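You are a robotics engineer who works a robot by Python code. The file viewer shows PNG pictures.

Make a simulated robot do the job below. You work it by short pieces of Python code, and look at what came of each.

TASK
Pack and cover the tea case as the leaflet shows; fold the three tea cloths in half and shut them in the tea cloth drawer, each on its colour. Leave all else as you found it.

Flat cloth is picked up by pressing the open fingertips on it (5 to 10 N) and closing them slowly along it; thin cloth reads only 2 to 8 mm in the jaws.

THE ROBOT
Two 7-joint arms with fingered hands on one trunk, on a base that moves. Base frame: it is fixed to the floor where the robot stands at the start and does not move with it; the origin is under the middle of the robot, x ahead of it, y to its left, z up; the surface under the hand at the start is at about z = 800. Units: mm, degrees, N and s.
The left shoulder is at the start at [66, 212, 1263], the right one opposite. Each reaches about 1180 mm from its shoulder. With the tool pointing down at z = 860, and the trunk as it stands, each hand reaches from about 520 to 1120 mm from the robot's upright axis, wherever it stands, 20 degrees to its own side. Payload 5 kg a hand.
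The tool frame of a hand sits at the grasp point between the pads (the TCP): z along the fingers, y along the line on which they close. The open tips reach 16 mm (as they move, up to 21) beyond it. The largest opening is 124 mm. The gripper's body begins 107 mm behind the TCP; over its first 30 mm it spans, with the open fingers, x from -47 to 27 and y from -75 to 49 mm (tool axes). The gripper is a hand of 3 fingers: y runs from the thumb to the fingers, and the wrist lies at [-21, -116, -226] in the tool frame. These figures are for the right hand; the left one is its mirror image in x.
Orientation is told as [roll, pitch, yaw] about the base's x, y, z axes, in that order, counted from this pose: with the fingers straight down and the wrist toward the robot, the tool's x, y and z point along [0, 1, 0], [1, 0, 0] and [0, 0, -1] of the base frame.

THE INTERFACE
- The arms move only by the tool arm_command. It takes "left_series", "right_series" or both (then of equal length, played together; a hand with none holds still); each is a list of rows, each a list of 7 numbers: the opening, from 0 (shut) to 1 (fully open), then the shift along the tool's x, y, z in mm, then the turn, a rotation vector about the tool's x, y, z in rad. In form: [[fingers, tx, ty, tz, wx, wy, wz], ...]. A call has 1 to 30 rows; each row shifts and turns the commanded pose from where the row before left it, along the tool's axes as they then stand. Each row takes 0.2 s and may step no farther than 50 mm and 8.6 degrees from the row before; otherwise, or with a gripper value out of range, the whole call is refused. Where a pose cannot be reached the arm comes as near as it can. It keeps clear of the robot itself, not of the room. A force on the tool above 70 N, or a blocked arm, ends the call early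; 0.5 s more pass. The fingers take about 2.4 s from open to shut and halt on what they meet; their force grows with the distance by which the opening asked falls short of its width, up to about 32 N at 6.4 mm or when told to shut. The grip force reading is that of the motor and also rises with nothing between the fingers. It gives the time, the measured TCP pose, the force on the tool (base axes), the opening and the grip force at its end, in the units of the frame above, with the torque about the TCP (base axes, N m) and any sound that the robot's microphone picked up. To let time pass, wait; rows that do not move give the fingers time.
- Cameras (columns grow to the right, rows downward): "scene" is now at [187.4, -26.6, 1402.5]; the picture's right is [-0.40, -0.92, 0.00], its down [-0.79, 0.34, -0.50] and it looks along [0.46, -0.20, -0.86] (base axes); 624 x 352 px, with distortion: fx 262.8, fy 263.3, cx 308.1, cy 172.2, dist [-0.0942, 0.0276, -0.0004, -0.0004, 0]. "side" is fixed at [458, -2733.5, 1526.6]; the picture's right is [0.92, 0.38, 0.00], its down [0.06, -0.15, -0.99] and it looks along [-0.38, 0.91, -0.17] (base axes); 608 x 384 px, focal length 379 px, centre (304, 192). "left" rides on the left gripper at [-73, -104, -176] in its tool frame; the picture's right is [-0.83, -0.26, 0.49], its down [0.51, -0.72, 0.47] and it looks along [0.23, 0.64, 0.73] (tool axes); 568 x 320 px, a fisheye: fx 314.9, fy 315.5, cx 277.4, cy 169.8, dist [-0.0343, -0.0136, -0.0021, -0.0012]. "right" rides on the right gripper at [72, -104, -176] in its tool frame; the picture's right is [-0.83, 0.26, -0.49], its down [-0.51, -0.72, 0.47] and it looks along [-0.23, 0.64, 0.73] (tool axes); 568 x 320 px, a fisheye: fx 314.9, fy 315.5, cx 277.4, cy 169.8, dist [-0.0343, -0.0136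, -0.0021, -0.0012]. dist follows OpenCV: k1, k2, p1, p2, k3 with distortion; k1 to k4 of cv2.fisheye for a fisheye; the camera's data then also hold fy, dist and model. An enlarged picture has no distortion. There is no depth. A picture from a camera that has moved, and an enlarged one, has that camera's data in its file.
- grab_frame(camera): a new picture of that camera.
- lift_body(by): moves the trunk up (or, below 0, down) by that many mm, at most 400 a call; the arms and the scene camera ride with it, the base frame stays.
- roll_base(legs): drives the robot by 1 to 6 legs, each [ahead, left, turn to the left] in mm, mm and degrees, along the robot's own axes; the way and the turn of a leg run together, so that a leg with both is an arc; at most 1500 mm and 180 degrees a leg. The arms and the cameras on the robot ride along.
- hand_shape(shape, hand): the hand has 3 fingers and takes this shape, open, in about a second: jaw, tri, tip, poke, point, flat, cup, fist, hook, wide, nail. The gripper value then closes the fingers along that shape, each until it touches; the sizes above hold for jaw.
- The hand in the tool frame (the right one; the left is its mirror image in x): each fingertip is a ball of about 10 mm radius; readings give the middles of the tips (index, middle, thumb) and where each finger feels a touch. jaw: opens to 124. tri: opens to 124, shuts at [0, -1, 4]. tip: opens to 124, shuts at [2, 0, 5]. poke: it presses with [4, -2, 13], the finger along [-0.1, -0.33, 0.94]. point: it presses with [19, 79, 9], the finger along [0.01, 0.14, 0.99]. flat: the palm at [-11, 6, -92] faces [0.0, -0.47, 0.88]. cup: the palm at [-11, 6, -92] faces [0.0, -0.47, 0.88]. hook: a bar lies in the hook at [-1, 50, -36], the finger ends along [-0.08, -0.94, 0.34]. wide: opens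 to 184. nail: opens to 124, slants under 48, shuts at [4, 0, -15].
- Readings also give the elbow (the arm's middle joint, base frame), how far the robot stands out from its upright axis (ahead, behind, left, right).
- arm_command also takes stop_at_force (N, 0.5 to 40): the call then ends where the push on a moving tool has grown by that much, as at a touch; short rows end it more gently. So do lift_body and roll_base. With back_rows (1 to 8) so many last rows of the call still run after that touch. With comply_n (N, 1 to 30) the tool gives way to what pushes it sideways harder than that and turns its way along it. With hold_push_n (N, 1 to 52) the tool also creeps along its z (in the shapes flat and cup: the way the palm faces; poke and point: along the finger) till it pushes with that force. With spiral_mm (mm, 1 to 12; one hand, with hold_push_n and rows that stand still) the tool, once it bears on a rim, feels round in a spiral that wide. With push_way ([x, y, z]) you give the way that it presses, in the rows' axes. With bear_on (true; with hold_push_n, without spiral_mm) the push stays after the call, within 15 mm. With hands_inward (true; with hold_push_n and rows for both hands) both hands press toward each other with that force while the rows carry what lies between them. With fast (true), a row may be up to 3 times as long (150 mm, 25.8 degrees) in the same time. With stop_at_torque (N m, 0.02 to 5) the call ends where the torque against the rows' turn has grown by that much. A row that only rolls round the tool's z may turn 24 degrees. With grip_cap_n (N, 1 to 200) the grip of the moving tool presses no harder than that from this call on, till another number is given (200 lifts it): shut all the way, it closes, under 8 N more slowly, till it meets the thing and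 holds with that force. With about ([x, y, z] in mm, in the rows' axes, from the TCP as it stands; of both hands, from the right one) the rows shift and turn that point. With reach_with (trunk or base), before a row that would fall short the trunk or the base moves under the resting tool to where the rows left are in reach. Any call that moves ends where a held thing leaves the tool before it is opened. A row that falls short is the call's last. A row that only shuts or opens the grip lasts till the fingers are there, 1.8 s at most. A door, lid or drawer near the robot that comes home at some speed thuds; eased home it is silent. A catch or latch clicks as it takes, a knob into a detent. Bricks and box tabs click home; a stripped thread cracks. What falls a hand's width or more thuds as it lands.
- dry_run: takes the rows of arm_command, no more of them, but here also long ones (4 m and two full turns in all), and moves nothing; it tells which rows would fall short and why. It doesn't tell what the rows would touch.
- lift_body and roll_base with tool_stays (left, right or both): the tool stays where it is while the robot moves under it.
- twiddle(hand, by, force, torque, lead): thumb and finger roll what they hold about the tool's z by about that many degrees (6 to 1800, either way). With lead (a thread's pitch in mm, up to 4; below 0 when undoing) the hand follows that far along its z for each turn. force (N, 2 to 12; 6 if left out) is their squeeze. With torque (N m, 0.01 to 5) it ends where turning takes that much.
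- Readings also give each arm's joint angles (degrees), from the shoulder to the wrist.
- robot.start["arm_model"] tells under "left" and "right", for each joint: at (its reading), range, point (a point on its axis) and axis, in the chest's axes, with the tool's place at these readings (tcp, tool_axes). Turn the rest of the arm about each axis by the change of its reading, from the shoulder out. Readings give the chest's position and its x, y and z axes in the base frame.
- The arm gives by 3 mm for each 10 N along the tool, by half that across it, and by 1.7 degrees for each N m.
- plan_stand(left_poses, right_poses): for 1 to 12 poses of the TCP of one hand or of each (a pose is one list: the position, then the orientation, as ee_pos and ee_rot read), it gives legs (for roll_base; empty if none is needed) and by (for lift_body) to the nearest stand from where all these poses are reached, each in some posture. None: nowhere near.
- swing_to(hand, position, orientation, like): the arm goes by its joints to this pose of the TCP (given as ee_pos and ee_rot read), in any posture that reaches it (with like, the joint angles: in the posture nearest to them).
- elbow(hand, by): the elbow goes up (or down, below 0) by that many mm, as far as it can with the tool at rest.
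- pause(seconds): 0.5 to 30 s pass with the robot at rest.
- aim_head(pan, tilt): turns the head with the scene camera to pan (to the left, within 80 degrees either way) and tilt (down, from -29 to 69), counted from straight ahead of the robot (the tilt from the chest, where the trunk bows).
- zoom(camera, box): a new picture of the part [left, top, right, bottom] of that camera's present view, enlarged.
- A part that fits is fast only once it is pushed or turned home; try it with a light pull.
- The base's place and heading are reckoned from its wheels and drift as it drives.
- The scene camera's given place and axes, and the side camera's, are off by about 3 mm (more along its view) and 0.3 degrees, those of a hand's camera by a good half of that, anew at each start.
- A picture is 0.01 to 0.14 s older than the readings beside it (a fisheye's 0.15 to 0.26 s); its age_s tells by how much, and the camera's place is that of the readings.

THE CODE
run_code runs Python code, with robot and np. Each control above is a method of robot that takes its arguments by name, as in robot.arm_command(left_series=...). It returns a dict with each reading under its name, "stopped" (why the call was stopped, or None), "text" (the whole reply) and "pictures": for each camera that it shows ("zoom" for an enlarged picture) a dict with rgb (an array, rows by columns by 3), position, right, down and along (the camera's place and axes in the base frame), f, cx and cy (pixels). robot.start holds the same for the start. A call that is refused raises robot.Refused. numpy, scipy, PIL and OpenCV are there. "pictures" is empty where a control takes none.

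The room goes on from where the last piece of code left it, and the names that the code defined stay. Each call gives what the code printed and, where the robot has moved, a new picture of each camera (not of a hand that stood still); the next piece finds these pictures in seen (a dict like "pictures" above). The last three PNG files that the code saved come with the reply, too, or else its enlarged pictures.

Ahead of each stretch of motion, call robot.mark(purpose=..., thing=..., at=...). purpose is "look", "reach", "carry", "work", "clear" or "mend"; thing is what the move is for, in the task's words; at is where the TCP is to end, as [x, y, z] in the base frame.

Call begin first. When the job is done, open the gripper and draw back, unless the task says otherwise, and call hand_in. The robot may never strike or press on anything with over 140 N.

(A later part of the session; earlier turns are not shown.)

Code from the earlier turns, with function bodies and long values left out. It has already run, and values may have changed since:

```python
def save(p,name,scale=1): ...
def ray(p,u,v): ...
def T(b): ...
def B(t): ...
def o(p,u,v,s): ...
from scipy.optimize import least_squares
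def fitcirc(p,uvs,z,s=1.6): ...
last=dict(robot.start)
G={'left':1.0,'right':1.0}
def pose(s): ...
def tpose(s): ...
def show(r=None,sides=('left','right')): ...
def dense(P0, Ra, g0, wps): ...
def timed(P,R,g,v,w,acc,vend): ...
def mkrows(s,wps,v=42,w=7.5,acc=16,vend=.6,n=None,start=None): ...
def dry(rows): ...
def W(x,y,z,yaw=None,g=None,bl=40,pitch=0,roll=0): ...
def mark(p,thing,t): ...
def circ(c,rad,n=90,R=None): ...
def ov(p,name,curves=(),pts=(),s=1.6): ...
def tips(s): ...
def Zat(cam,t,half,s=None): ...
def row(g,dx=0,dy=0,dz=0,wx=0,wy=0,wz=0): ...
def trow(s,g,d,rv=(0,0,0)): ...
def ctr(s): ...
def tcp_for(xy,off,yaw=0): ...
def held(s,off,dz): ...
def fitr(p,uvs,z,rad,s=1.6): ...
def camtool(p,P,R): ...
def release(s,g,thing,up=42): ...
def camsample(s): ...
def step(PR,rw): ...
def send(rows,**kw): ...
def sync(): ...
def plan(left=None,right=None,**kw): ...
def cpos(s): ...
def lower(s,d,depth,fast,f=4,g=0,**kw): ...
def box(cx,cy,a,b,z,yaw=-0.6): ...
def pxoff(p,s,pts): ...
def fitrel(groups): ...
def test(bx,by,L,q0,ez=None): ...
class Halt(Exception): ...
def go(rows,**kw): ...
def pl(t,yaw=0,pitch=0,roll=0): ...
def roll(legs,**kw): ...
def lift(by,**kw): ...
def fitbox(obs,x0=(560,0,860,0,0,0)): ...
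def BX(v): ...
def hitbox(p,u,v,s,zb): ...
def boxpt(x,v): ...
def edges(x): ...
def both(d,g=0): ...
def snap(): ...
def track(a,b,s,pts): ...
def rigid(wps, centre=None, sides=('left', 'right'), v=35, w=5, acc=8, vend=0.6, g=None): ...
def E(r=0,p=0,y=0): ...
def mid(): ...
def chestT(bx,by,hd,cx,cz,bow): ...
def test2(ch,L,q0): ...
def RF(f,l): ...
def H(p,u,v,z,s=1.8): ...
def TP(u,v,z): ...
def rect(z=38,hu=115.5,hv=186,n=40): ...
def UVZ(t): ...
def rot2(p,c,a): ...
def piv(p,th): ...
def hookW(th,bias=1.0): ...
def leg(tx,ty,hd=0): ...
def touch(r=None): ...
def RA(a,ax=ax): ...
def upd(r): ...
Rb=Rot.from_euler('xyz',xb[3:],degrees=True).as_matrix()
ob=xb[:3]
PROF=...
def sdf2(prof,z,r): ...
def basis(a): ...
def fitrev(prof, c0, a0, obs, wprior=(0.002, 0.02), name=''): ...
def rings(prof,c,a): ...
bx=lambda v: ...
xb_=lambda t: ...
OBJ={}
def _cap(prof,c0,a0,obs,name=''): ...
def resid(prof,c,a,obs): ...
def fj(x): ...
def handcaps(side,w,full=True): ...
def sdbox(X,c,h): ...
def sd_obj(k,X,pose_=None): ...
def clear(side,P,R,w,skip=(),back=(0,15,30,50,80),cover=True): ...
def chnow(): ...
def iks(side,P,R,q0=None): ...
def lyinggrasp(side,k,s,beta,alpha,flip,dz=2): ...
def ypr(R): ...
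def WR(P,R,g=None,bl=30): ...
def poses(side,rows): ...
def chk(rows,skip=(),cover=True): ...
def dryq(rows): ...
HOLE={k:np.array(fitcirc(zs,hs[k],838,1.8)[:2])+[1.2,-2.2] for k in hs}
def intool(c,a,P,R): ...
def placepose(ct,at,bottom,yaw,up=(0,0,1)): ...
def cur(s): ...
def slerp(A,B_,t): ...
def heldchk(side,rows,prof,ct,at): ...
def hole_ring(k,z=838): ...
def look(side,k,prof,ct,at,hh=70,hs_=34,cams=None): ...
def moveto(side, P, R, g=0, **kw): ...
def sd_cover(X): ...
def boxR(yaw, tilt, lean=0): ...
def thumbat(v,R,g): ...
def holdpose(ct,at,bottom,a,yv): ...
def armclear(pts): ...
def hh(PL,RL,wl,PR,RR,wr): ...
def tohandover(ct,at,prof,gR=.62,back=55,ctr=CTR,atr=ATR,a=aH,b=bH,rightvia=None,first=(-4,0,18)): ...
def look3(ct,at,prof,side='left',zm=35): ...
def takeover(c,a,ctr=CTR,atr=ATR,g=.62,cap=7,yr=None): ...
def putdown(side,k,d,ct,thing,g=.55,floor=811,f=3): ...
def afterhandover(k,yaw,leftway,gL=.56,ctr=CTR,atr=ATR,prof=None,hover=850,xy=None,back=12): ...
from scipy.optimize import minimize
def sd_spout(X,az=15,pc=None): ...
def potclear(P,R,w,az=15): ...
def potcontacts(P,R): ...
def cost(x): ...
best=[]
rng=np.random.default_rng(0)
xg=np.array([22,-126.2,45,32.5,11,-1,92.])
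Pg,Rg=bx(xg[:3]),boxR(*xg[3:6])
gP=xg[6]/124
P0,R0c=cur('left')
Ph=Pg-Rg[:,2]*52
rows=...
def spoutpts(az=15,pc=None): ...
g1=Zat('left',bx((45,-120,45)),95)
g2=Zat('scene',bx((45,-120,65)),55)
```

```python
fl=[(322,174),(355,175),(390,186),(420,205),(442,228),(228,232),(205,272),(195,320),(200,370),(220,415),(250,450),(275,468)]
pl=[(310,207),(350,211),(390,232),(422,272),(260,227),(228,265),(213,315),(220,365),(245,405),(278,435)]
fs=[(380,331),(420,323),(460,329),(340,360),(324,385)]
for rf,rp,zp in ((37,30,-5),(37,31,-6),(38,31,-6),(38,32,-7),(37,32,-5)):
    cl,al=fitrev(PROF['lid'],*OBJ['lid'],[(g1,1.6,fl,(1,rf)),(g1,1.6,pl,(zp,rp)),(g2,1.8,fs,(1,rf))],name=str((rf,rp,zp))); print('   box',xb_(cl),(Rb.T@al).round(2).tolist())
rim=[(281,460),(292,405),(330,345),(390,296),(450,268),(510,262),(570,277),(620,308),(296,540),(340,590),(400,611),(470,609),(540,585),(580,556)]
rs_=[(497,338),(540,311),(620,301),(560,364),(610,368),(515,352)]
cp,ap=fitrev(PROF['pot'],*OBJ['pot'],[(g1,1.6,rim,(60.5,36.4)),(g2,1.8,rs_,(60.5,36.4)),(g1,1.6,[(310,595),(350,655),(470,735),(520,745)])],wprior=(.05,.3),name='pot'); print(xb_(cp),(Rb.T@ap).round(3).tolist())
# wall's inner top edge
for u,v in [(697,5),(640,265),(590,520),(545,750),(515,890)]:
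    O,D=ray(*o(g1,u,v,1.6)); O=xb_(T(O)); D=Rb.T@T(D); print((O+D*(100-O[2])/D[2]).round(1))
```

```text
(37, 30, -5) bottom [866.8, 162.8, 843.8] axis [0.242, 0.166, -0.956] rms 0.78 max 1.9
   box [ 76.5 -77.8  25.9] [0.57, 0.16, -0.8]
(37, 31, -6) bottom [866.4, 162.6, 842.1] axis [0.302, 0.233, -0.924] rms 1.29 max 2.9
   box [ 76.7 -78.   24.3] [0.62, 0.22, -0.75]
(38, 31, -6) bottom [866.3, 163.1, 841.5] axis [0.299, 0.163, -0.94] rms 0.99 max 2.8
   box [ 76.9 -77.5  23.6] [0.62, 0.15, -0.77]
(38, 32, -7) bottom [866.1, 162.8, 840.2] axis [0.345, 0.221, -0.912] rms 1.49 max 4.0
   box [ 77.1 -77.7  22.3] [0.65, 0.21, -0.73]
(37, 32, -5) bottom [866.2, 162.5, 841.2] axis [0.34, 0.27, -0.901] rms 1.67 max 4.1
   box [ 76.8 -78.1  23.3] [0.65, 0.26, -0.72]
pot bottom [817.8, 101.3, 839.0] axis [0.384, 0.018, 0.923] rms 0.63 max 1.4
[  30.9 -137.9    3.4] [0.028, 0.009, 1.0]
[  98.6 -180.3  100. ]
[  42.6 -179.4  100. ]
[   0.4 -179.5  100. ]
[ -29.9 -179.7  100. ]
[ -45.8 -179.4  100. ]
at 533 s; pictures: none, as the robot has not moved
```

```python
OBJ['lid']=fitrev(PROF['lid'],*OBJ['lid'],[(g1,1.6,fl,(1,37)),(g1,1.6,pl,(-5,30)),(g2,1.8,fs,(1,37))],name='lid')
OBJ['pot']=(bx((30.9,-137.9,2.5)),Rb[:,2].copy())
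def sd_spout(X,az=14,pc=None):
    pc=xb_(OBJ['pot'][0]) if pc is None else pc
    u=np.array([np.cos(np.radians(az)),np.sin(np.radians(az)),0]); q=(X-ob)@Rb
    S=np.array([pc+u*(37+17*t)+[0,0,28+25*t] for t in np.linspace(0,1,9)]); r=np.linspace(7,6,9)
    return (np.linalg.norm(q[:,None]-S[None],axis=2)-r).min(1)
def cost(x):
    P=bx(x[:3]); R=boxR(*x[3:6]); w=x[6]; c=potclear(P,R,w,14); k=potcontacts(P,R)
    nd=abs((k[2,1]-180)-(k[0,1]+k[1,1])/2)
    m=min(c['cover']+1,c['pot']+.5,c['lid']+2,c['spout']+1,k[0,3]+2)
    return -min(m,4.5)+0.12*nd+0.25*max(0,k[:2,2].mean()-33)+0.25*max(0,k[2,2]-34)+.3*max(0,25-k[2,2])+0.05*abs(k[2,0]-k[:2,0].mean())+.02*(abs(x[4]-11)+abs(x[5]+1)+abs(x[3]-32.5))
best=[]
for i in range(8):
    x0=np.array([22,-128,40,34,9,-3,93.])+rng.normal(size=7)*[2,2,3,3,3,3,2]
    s=minimize(cost,x0,method='Nelder-Mead',options=dict(maxfev=900,initial_simplex=x0+np.vstack([np.zeros(7),np.diag([3,3,3,5,5,5,4])])))
    best.append((s.fun,s.x))
best.sort(key=lambda t:t[0])
for f_,x in best[:4]:
    P=bx(x[:3]); R=boxR(*x[3:6]); print(round(f_,2),x.round(1),{k:round(float(v),1) for k,v in potclear(P,R,x[6]).items()}); print(potcontacts(P,R).round(1))
print(last['left_fingertips'])
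```

```text
lid bottom [866.8, 162.8, 843.8] axis [0.242, 0.166, -0.956] rms 0.78 max 1.9
-0.5 [  25.3 -129.9   41.6   36.6   10.4  -10.    88.4] {'cover': 3.4, 'pot': 3.9, 'lid': 2.4, 'spout': 4.3}
[[ 50.8  36.3  38.6   3.    4.5]
 [ 44.8  64.   32.3  22.6   7.6]
 [ 50.5 205.8  34.   70.8  86.5]]
-0.38 [  24.6 -129.8   41.8   36.7   11.3  -10.7   89.4] {'cover': 3.5, 'pot': 4.0, 'lid': 2.6, 'spout': 4.6}
[[ 51.   36.8  39.2   3.3   5.2]
 [ 45.   64.4  32.4  22.9   7.9]
 [ 50.  205.4  34.   70.8  86.4]]
-0.27 [  24.1 -130.3   41.1   36.4   14.2  -12.    91.2] {'cover': 3.5, 'pot': 4.1, 'lid': 2.5, 'spout': 4.0}
[[ 52.   36.2  40.5   2.8   6.1]
 [ 45.8  63.4  32.5  22.3   7.6]
 [ 49.5 205.2  32.   70.8  85.9]]
-0.26 [  23.4 -129.    38.7   35.7   12.1   -8.    90.6] {'cover': 3.5, 'pot': 4.0, 'lid': 2.5, 'spout': 5.5}
[[ 51.8  38.   38.1   4.3   4.4]
 [ 44.2  66.1  31.7  23.9   8.1]
 [ 49.5 203.1  28.8  70.8  84.6]]
[[-9.0, 55.3, 5.3], [15.2, 54.4, 5.2], [-0.6, -55.6, 3.2]]
at 533 s; pictures: none, as the robot has not moved
```

```python
xg=np.array([24.3,-129.5,40.5,36.3,11.5,-9,91.]); Pg,Rg=bx(xg[:3]),boxR(*xg[3:6]); gP=.755
print({k:round(float(v),1) for k,v in potclear(Pg,Rg,91).items()}); print(potcontacts(Pg,Rg).round(1))
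sync(); G['left']=gP
rows=plan(left=[WR(Pg-Rg[:,2]*38,Rg,gP,6),WR(Pg,Rg,gP)],v=10,w=3,acc=4); chk(rows); dryq(rows)
r=send(rows,stop_at_force=3); show(r,('left',)); touch(); P,R=cur('left'); print('to go',R.T@(Pg-P))
g1=Zat('left',bx((45,-120,45)),85); ov(g1,'g1.png',[rings(PROF['pot'],*OBJ['pot']),rings(PROF['lid'],*OBJ['lid']),spoutpts()])
```

```text
{'cover': 2.8, 'pot': 4.7, 'lid': 2.5, 'spout': 5.4}
[[ 51.2  37.3  38.8   3.7   4.9]
 [ 44.5  65.2  32.4  23.4   8.2]
 [ 50.  204.7  31.6  70.8  85.7]]
left 10 rows; nearest {'cover': (2.1, 10), 'pot': (6.0, 9), 'lid': (1.8, 10)}
hand to hand 247 row 1
{'left': 10} ['every row is in reach']
   t: 535.6
   left joints allow a turn about the tool's z of: [150.0, -70.0]
left T [823.9 110.5 876.5] [-1.5 13.  38.5] w 95.5 grip 0.1 F [-0.2 -0.2 -0.5] Tq [ 2.  0. -2.] elb [ 473.  428. 1074.] q [ 91.  12. -68.  74.  38. -97.  89.]
left touch None
right touch None
to go [-1.   0.4  0.4]
at 536 s; pictures: scene, left, side, g1.png
```

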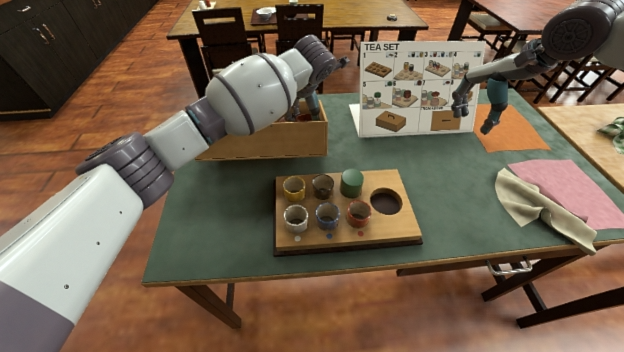

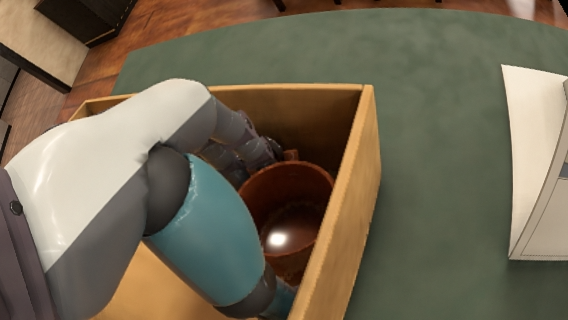

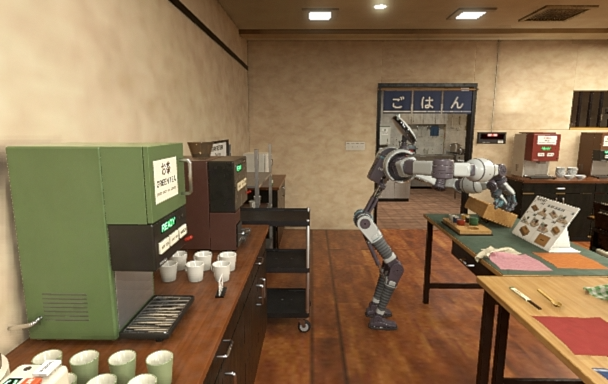

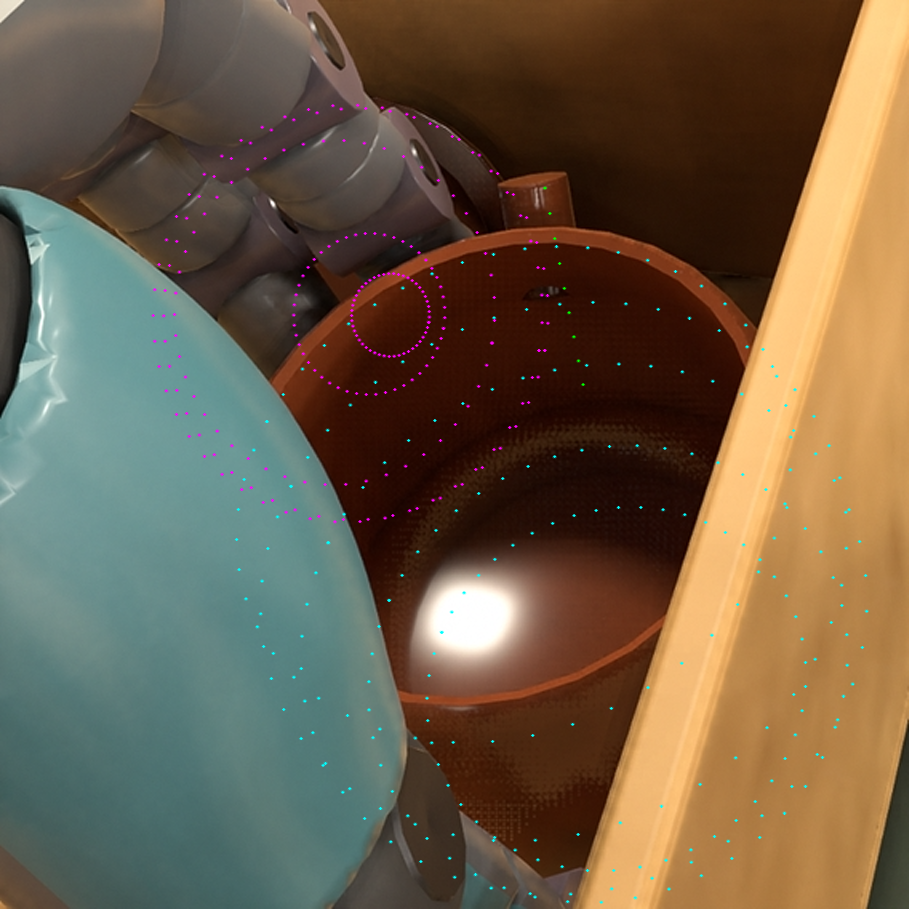

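```python
rim2=[(275,378),(320,322),(380,275),(450,243),(540,227),(620,236),(690,270),(745,320),(400,702),(470,706),(550,690),(620,660),(655,636)]
cp,ap=fitrev(PROF['pot'],*OBJ['pot'],[(g1,1.6,rim2,(60.5,36.4))],wprior=(.02,.3),name='pot'); print(xb_(cp),(Rb.T@ap).round(3).tolist(), xb_(cp+ap*60.5))
cp2,ap2=fitrev(PROF['pot'],*OBJ['pot'],[(g1,1.6,rim2,(60.5,36.4)),(g2,1.8,rs_,(60.5,36.4))],wprior=(.02,.1),name='pot'); print(xb_(cp2),(Rb.T@ap2).round(3).tolist(), xb_(cp2+ap2*60.5))
for u,v in [(862,0),(780,280),(700,530),(620,780),(580,900)]:
    O,D=ray(*o(g1,u,v,1.6)); O=xb_(T(O)); D=Rb.T@T(D); print((O+D*(100-O[2])/D[2]).round(1))
old=OBJ['pot']; OBJ['pot']=(cp,ap); print(potcontacts(*cur('left')).round(1)); OBJ['pot']=old
```

```text
pot bottom [821.0, 105.0, 835.4] axis [0.356, 0.006, 0.935] rms 0.15 max 0.3
[  35.3 -134.3    1.2] [-0.003, -0.002, 1.0] [  35.1 -134.5   61.7]
pot bottom [819.6, 104.3, 837.7] axis [0.377, -0.001, 0.926] rms 0.33 max 0.6
[  33.2 -135.     2.8] [0.02, -0.009, 1.0] [  34.3 -135.6   63.3]
[  78.1 -177.9  100. ]
[  36.8 -178.2  100. ]
[   7.6 -177.9  100. ]
[ -16.3 -177.6  100. ]
[ -26.3 -177.4  100. ]
[[ 57.   38.1  40.6   4.2   2.5]
 [ 50.   66.2  34.2  24.2   6. ]
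 [ 43.8 203.8  33.6  70.9  80.2]]
at 536 s; pictures: none, as the robot has not moved
```

```python
OBJ['pot']=(cp,ap)
r=go({'left':[trow('left',0,cur('left')[1][:,1]*2+cur('left')[1][:,2]*1),row(0),row(0),row(0)]},grip_cap_n=12); show(r,('left',)); touch(); print(last['left_fingertips'])
g1=Zat('left',bx((45,-120,45)),85); ov(g1,'g1.png',[rings(PROF['pot'],*OBJ['pot']),rings(PROF['lid'],*OBJ['lid']),spoutpts()])
```

```text
t: 536.8
   left joints allow a turn about the tool's z of: [150.0, -70.0]
left T [825.4 110.9 874.4] [-1.5 13.  38.5] w 79.8 grip 0.1 F [-0.1  0.  -0.6] Tq [ 0. -2. -3.] elb [ 473.  428. 1074.] q [ 91.  12. -68.  74.  38. -97.  89.]
left touch [None, [11.9, 36.7, 7.2], None]
right touch None
[[-8.0, 54.3, 4.8], [16.0, 45.3, 5.3], [0.2, -48.1, 3.5]]
at 537 s; pictures: scene, left, side, g1.png
```

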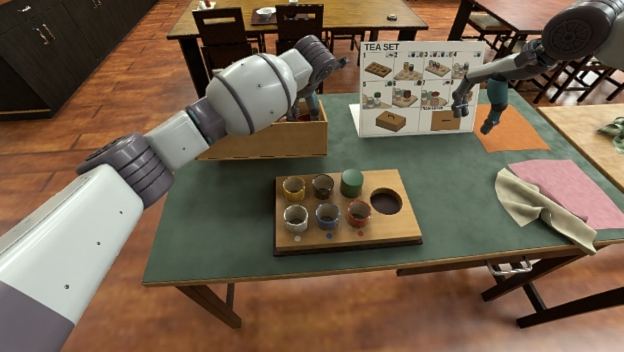

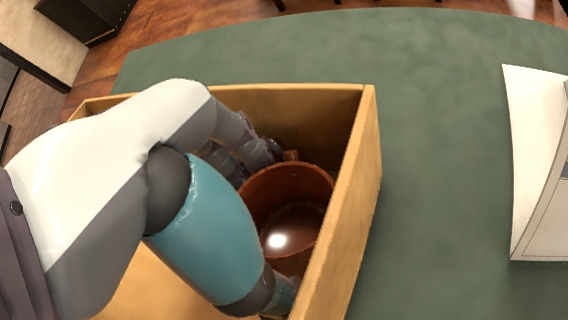

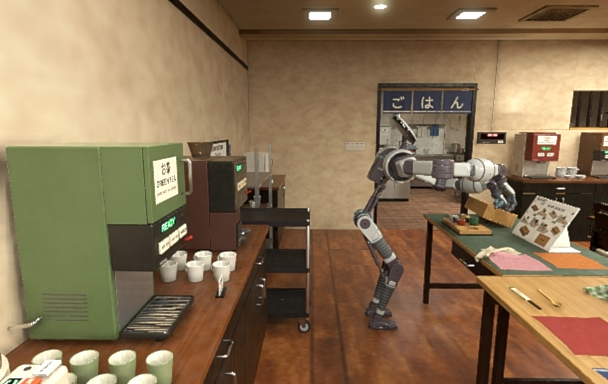

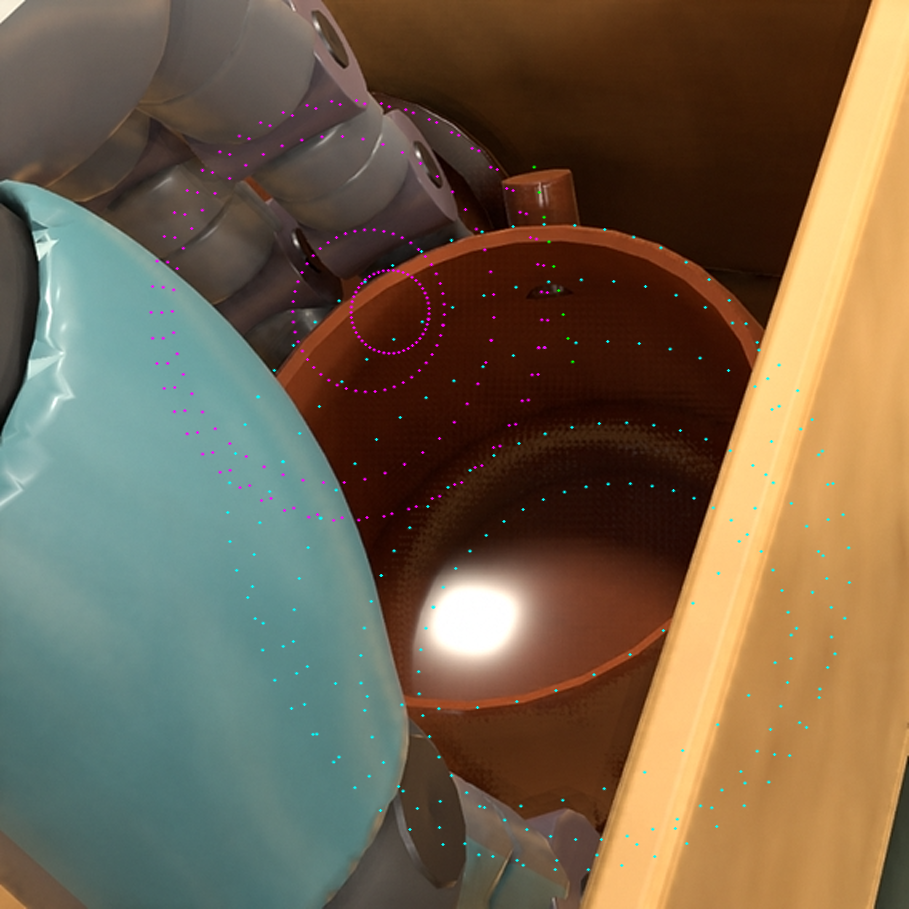

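```python
r=go({'left':[row(0)]*4}); show(r,('left',)); touch(); print(last['left_fingertips'])
g1=Zat('left',bx((45,-120,45)),85); ov(g1,'g1.png',[rings(PROF['pot'],*OBJ['pot']),rings(PROF['lid'],*OBJ['lid']),spoutpts()])
```

```text
t: 538.2
   left joints allow a turn about the tool's z of: [150.0, -70.0]
left T [825.6 111.  873.9] [-1.5 13.1 38.5] w 71.5 grip 12.3 F [-0.5  0.3 -0.6] Tq [3. 2. 2.] elb [ 471.  426. 1073.] q [ 91.  12. -68.  74.  38. -97.  89.]
left touch [[-8.0, 43.1, 4.3], [11.3, 37.9, 4.3], [-1.2, -36.2, 3.7]]
right touch None
[[-8.4, 51.5, 5.0], [15.6, 44.3, 4.6], [0.2, -44.2, 3.6]]
at 538 s; pictures: scene, left, side, g1.png
```

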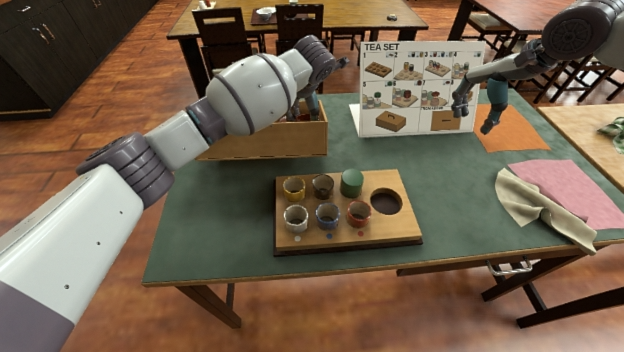

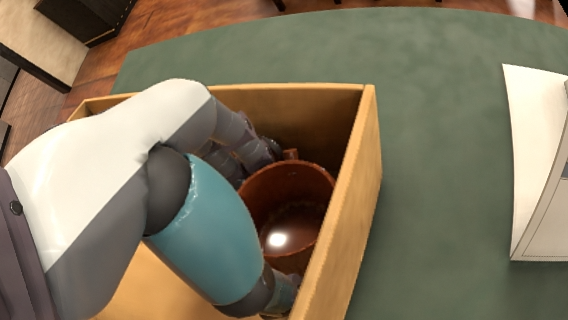

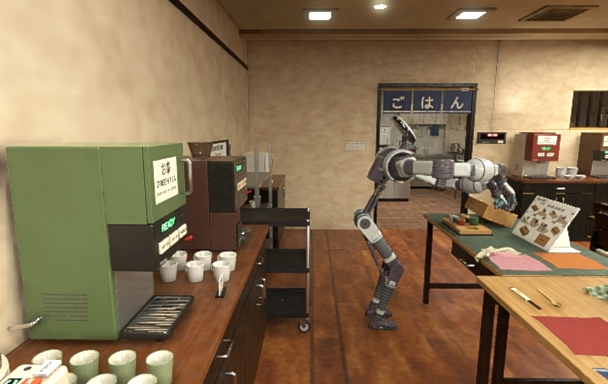

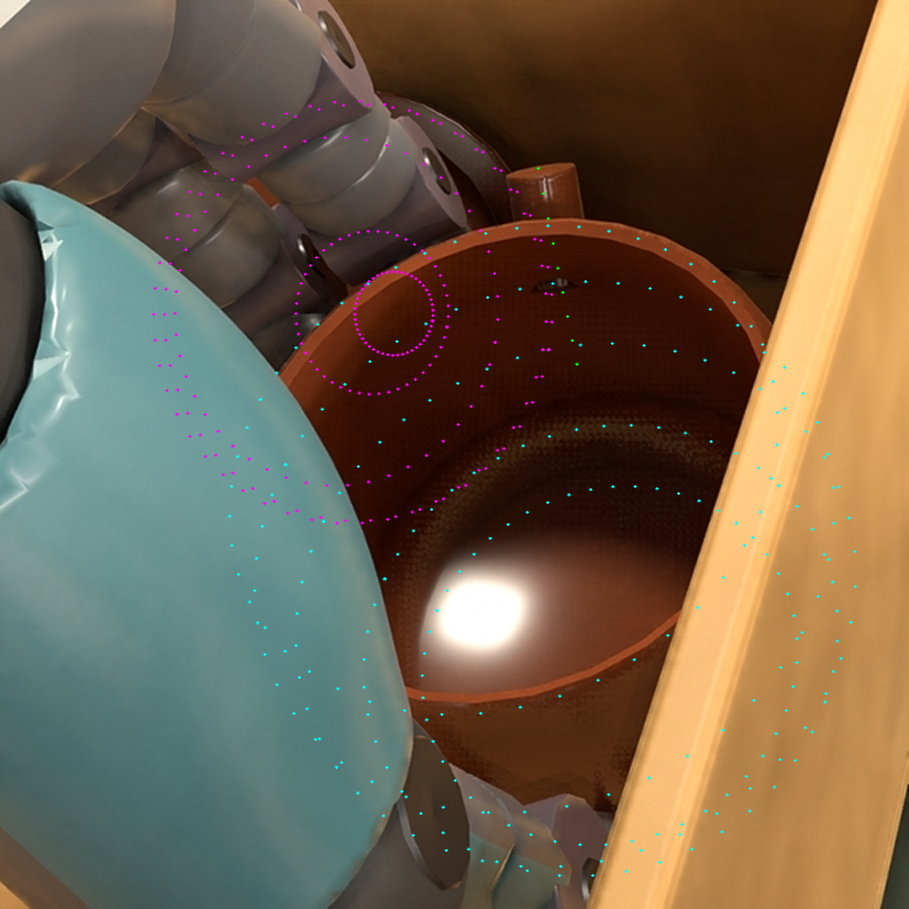

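```python
rim3=[(280,372),(325,314),(385,267),(455,235),(545,218),(625,227),(700,262),(765,320),(410,698),(475,701),(555,687),(625,657),(670,625)]
cp,ap=fitrev(PROF['pot'],*OBJ['pot'],[(g1,1.6,rim3,(60.5,36.4))],wprior=(.02,.3),name='pot'); print(xb_(cp),(Rb.T@ap).round(3).tolist())
P,R=cur('left'); CTP,ATP=intool(cp,ap,P,R); print(CTP,ATP.round(3).tolist())
# spout direction from its tip in the picture
O,D=ray(*o(g1,541,168,1.6)); O=T(O); D=T(D); ts=np.linspace(150,400,1000); X=O+D*ts[:,None]-cp; zz=X@ap; rr_=np.linalg.norm(X-zz[:,None]*ap,axis=1); i=np.argmin(abs(rr_-54)+1000*(ts<220)); sp=X[i]-zz[i]*ap; print(zz[i],rr_[i],np.degrees(np.arctan2((Rb.T@sp)[1],(Rb.T@sp)[0])))
SPT=R.T@sp/np.linalg.norm(sp)
for yaw in (-150,-155,-160):
    Pp,Rp=placepose(CTP,ATP,(*HOLE['pot'],850),yaw); s_=Rp@SPT; q,e,pts=iks('left',Pp,Rp,[72,18,-62,112,34,-82,-80]); print(yaw,np.degrees(np.arctan2(s_[1],s_[0])).round(1),Pp,ypr(Rp),q.round(),round(e,1),pts[3].round(),pts[5].round(),armclear(pts))
    Pp,Rp=placepose(CTP,ATP,(*HOLE['pot'],815),yaw); print(clear('left',Pp,Rp,90,skip=('pot','lid')),[ (Pp+Rp@np.array(t)).round() for t in last['left_fingertips']])
```

```text
pot bottom [822.2, 104.8, 834.9] axis [0.361, 0.003, 0.933] rms 0.26 max 0.6
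[  36.6 -134.6    1.2] [0.002, -0.005, 1.0]
[-1.8  2.5 39.5] [-0.247, 0.066, -0.967]
52.60609837528009 54.07061509862867 15.923790416652983
-150 -170.0 [567.6 -99.9 887.6] [ -14.   -4. -150.] [  82.  -11.  -57.   61.   85. -115.  -77.] 0.0 [ 440.  236. 1023.] [ 718. -101. 1093.] {}
{} [array([ 518., -118.,  853.]), array([ 536., -134.,  847.]), array([605., -77., 846.])]
-155 -175.0 [ 566.9 -100.7  887.6] [ -14.   -4. -155.] [  85.  -12.  -61.   59.   88. -115.  -81.] 0.0 [ 449.  234. 1040.] [ 717. -115. 1093.] {}
{} [array([ 516., -114.,  853.]), array([ 532., -132.,  847.]), array([606., -82., 846.])]
-160 -180.0 [ 566.2 -101.5  887.6] [ -14.   -4. -160.] [  88.  -12.  -66.   57.   92. -115.  -86.] 0.0 [ 456.  230. 1057.] [ 714. -129. 1093.] {}
{} [array([ 515., -110.,  853.]), array([ 529., -130.,  847.]), array([607., -86., 846.])]
at 538 s; pictures: none, as the robot has not moved
```

```python
sync(); G['left']=0; P0,R0c=cur('left'); nb=Rb[:,2]
Ph,Rh=placepose(CTP,ATP,(*HOLE['pot'],853),-158)
def pp(b,yaw,up): 
    up=np.array(up,float); up/=np.linalg.norm(up); return WR(*placepose(CTP,ATP,b,yaw,up),0,45)
Lw=[WR(P0+Rb@[-2,2,22],R0c,0,8),WR(P0+Rb@[-18,6,122],R0c,0,25),pp((790,50,985),-15,(.2,0,1)),pp((690,-40,965),-85,(.05,0,1)),pp((580,-88,915),-148,(0,0,1)),WR(Ph+[0,0,22],Rh,0,10),WR(Ph,Rh,0)]
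rows=plan(left=Lw,v=26,w=7); chk(rows,skip=('pot',)); o_=OBJ.pop('pot'); heldchk('left',rows,PROF['pot'],CTP,ATP); OBJ['pot']=o_; dryq(rows)
q=last['left_joint angles']
for i,(P,R,g) in enumerate(poses('left',rows['left'])):
    q,e,pts=iks('left',P,R,q)
    if i%3==0 or e>1: print(i+1,P.round(),q.round(),round(e,1),armclear(pts),pts[5].round())
```

```text
left 36 rows; nearest {'cover': (10.7, 1), 'lid': (14.5, 1)}
hand to hand 76 row 35
held {'cover': (1.8, 1), 'lid': (4.6, 1)}
{'left': 36} ['every row is in reach']
1 [829. 112. 885.] [ 92.  12. -68.  74.  39. -97.  89.] 0.0 {} [ 763.   95. 1130.]
4 [845. 116. 959.] [  96.   11.  -66.   73.   41. -101.   86.] 0.0 {} [ 780.   99. 1205.]
7 [ 839.  105. 1000.] [ 97.  13. -64.  78.  44. -97.  78.] 0.0 {} [ 764.  116. 1243.]
10 [ 817.   83. 1011.] [ 95.  17. -61.  84.  50. -87.  63.] 0.0 {} [ 740.  145. 1246.]
13 [ 794.   61. 1017.] [ 93.  19. -59.  87.  58. -77.  45.] 0.0 {} [ 733.  169. 1239.]
16 [ 767.   33. 1016.] [ 91.  18. -57.  85.  69. -74.  23.] 0.0 {} [ 741.  168. 1230.]
19 [ 740.    4. 1010.] [ 91.  15. -56.  81.  80. -75.   1.] 0.0 {} [ 757.  150. 1218.]
22 [ 712.  -23. 1003.] [ 90.  10. -55.  76.  89. -80. -20.] 0.0 {} [ 772.  118. 1206.]
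25 [678. -47. 991.] [ 91.   5. -57.  70.  95. -89. -38.] 0.0 {} [ 782.   68. 1193.]
28 [641. -68. 975.] [ 92.  -1. -59.  64.  98. -98. -54.] 0.0 {} [ 776.    6. 1178.]
31 [606. -86. 958.] [  93.   -6.  -63.   60.  100. -107.  -69.] 0.0 {} [ 756.  -63. 1162.]
34 [ 568. -101.  915.] [  91.  -10.  -69.   59.   98. -112.  -82.] 0.0 {} [ 717. -122. 1120.]
at 538 s; pictures: scene, side
```

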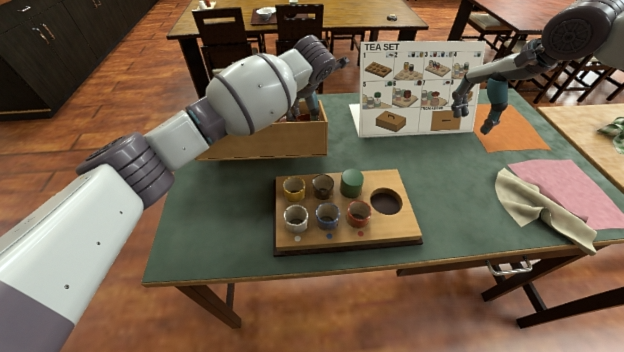

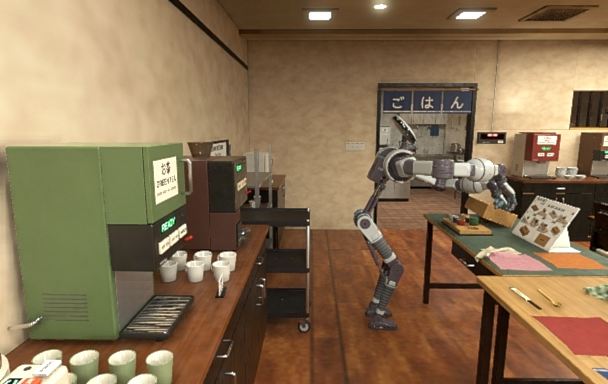

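```python
mark('carry','teapot',placepose(CTP,ATP,(*HOLE['pot'],814),-158)[0])
try:
    r=go({'left':rows['left'][:7]}); show(r,('left',)); touch(); print(last['left_fingertips'])
    tp=np.array(last['left_fingertips'])
    if last['left_grip_force']<8 or abs(last['left_width']-71.5)>3: raise Halt('grip changed')
    r=go({'left':rows['left'][7:]}); show(r,('left',)); touch(); print(last['left_fingertips'])
except Halt as e: print('HALT',e)
gs=look('left','pot',PROF['pot'],CTP,ATP,105,30)
```

```text
t: 540.1
   left joints allow a turn about the tool's z of: [140.0, -80.0]
left T [ 837.9  105.3 1000.9] [-5.2 12.7 26. ] w 71.4 grip 12.2 F [-0.9  0.  -1.1] Tq [4. 0. 0.] elb [ 487.  444. 1130.] q [ 98.  14. -64.  78.  44. -97.  78.]
left touch [[-8.3, 43.4, 4.3], [12.6, 36.5, 5.2], [-0.5, -36.0, 4.3]]
right touch None
[[-8.4, 51.5, 5.0], [15.8, 43.3, 4.7], [0.2, -44.2, 3.6]]
   t: 546.5
   left joints allow a turn about the tool's z of: [40.0, -240.0]
left T [ 568.5 -101.7  889.6] [ -14.3   -3.6 -157.7] w 70.9 grip 11.8 F [-0.8  0.6 -2.3] Tq [ 2. -2.  3.] elb [ 494.  255. 1145.] q [101.  -9. -90.  58. 117. -99. -88.]
left touch [[-8.3, 45.0, 3.6], [13.0, 35.7, 5.5], [0.1, -36.4, 3.7]]
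right touch None
[[-8.4, 51.5, 5.0], [15.8, 43.3, 4.7], [0.2, -44.2, 3.6]]
at 546 s; pictures: scene, left, side, g1.png, g2.png
```

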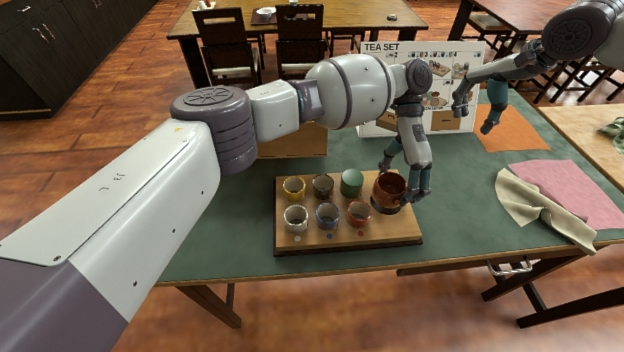

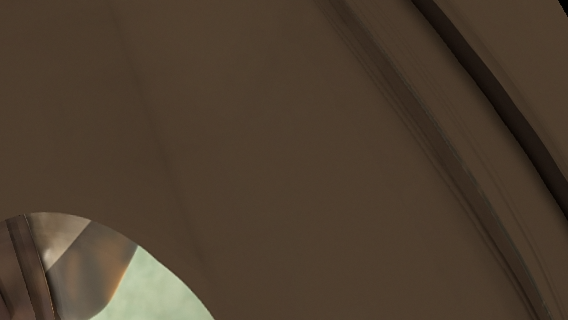

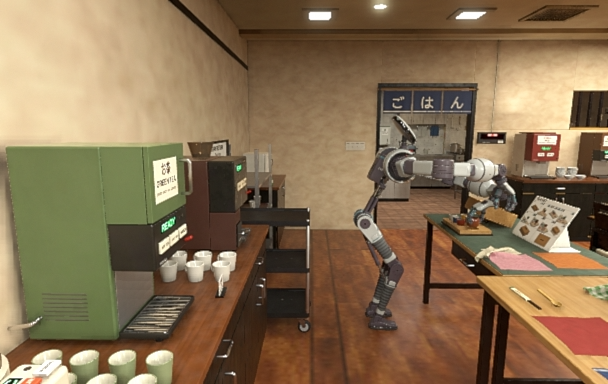

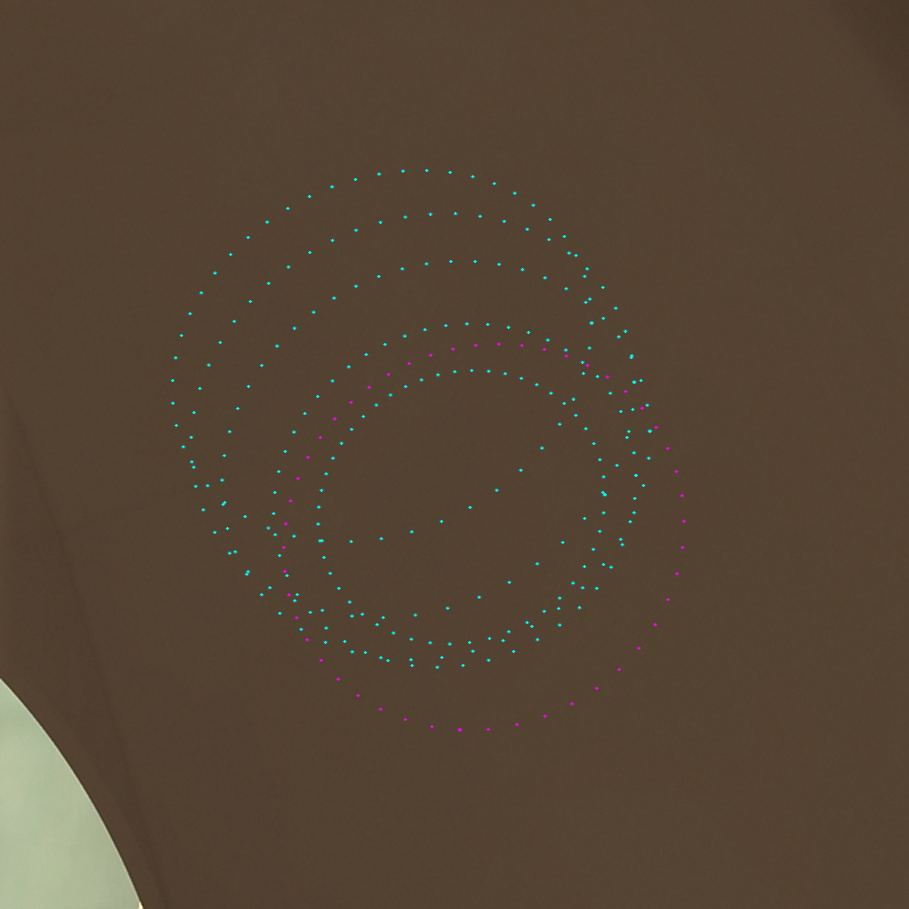

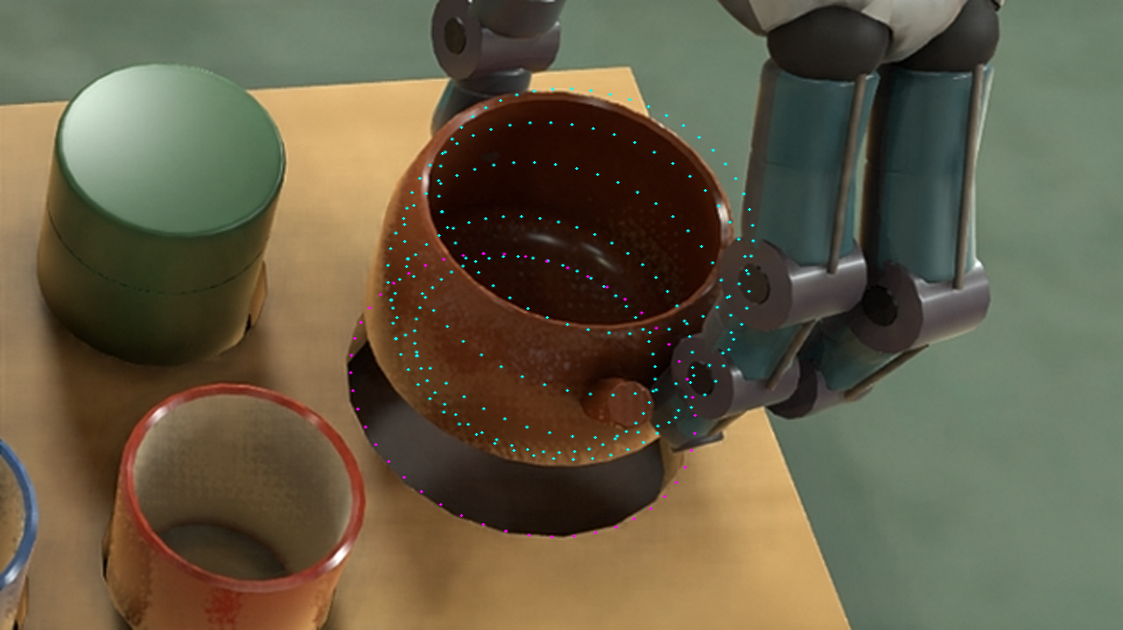

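```python
gS=gs[1]; P,R=cur('left'); c0,a0=P+R@CTP,R@ATP; print(c0,a0)
rimp=[(424,175),(440,132),(490,100),(555,91),(630,107),(695,155),(731,215),(720,272),(680,310),(610,329),(540,317),(470,275),(435,228)]
sil=[(400,180),(378,235),(366,300),(385,370),(440,430),(500,458),(565,465),(630,451)]
c1,a1=fitrev(PROF['pot'],c0,a0,[(gS,1.8,rimp,(60.5,36.4)),(gS,1.8,sil)],wprior=(.1,.1),name='pot')
hp=[(347,365),(352,405),(385,460),(440,505),(500,530),(560,536),(620,526),(665,495),(683,460),(360,322)]
X=np.array([H(gS,u,v,838)[:2] for u,v in hp]); print(X)
s=least_squares(lambda x:np.linalg.norm(X-x[:2],axis=1)-x[2],[557,-92,43]); print(s.x,s.fun.round(1))
g3=Zat('side',c0+[0,0,10],22); ov(g3,'g3.png',[rings(PROF['pot'],c1,a1),hole_ring('pot')],s=1.8)
ov(gS,'g2.png',[rings(PROF['pot'],c1,a1),hole_ring('pot')],s=1.8)
g=robot.grab_frame(camera='right')['pictures']['right']; save(g,'g1.png',1.6)
```

```text
[559.7 -92.9 852. ] [-0. -0.  1.]
pot bottom [554.9, -86.1, 854.5] axis [0.052, -0.025, 0.998] rms 0.61 max 1.4
[[ 566.8  -49.1]
 [ 554.5  -48. ]
 [ 537.8  -53.1]
 [ 524.2  -64.1]
 [ 516.5  -77.4]
 [ 514.2  -91.8]
 [ 516.4 -107.4]
 [ 524.7 -120.9]
 [ 534.7 -128.2]
 [ 580.1  -55.1]]
[557.3 -91.7  43.4] [ 0.2  0.4 -0.1 -0.3 -0.1 -0.2  0.5  0.4 -0.4 -0.3]
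at 546 s; pictures: g3.png, g2.png, g1.png
```

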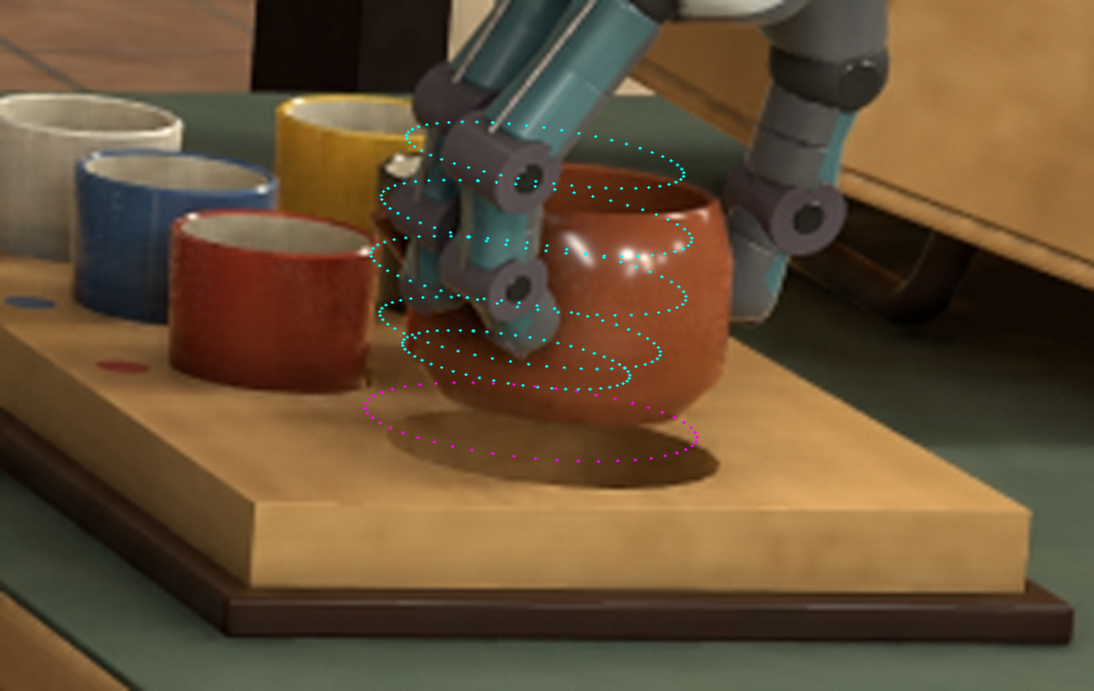

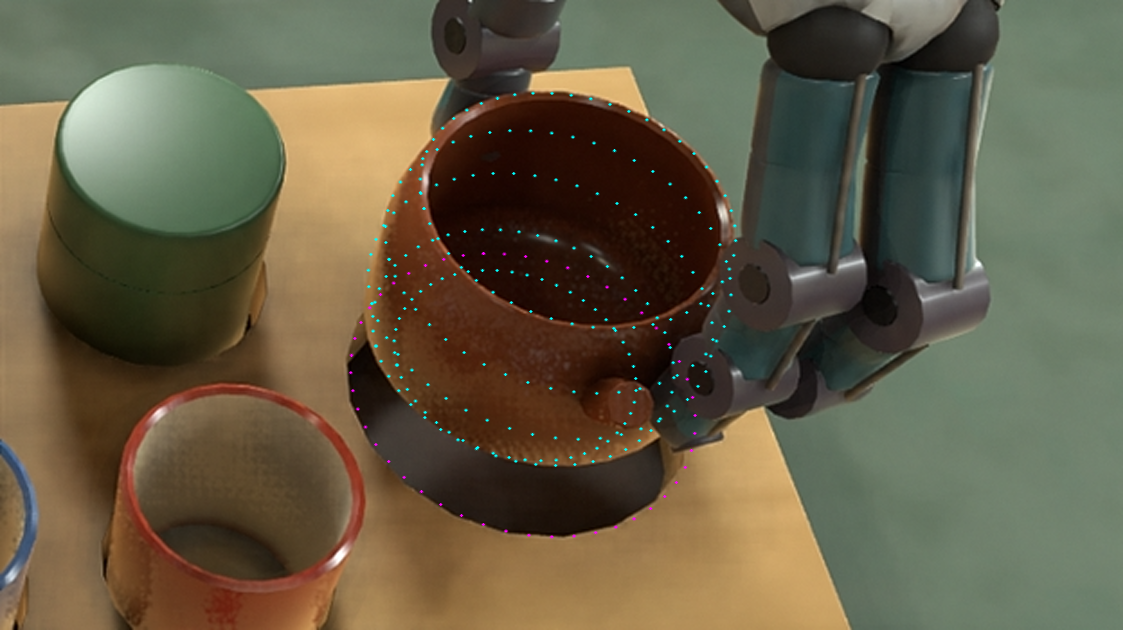

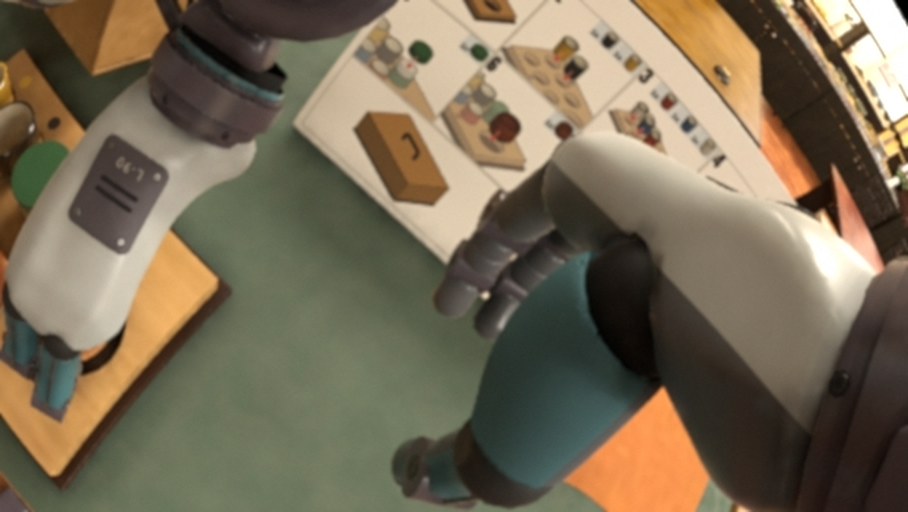

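```python
r=lower('left',(-2,-3.7),44,20,f=3); show(r,('left',)); touch(); P,R=cur('left'); print('bottom',P+R@CTP,[ (P+R@np.array(t)).round(1) for t in last['left_fingertips']])
g2=Zat('scene',(557,-92,845),53); save(g2,'g2.png',1.8); g3=Zat('side',(557,-92,850),22); save(g3,'g3.png',1.8)
```

```text
STOPPED stopped in row 14 (left hand): the force on the tool changed by as much as was asked; the commanded pose now lies on the row's line, as far along as the tool got
   t: 549.7
   left joints allow a turn about the tool's z of: [40.0, -230.0]
   stopped in row 14 (left hand): the force on the tool changed by as much as was asked; the commanded pose now lies on the row's line, as far along as the tool got
left T [ 565.7 -105.3  855.5] [ -14.3   -3.6 -157.7] w 71.6 grip 12.1 F [ 0.8  0.3 -0.8] Tq [ 1. -6.  1.] elb [ 487.  250. 1124.] q [ 99. -10. -90.  56. 115. -99. -89.]
left touch [[-7.2, 43.7, 5.1], [12.9, 36.1, 5.4], [0.2, -37.4, 4.9]]
right touch None
bottom [556.9 -96.5 817.9] [array([ 514.8, -116.4,  854.7]), array([ 530.6, -135. ,  849.8]), array([606.1, -88. , 849.2])]
at 550 s; pictures: scene, left, side, g2.png, g3.png
```

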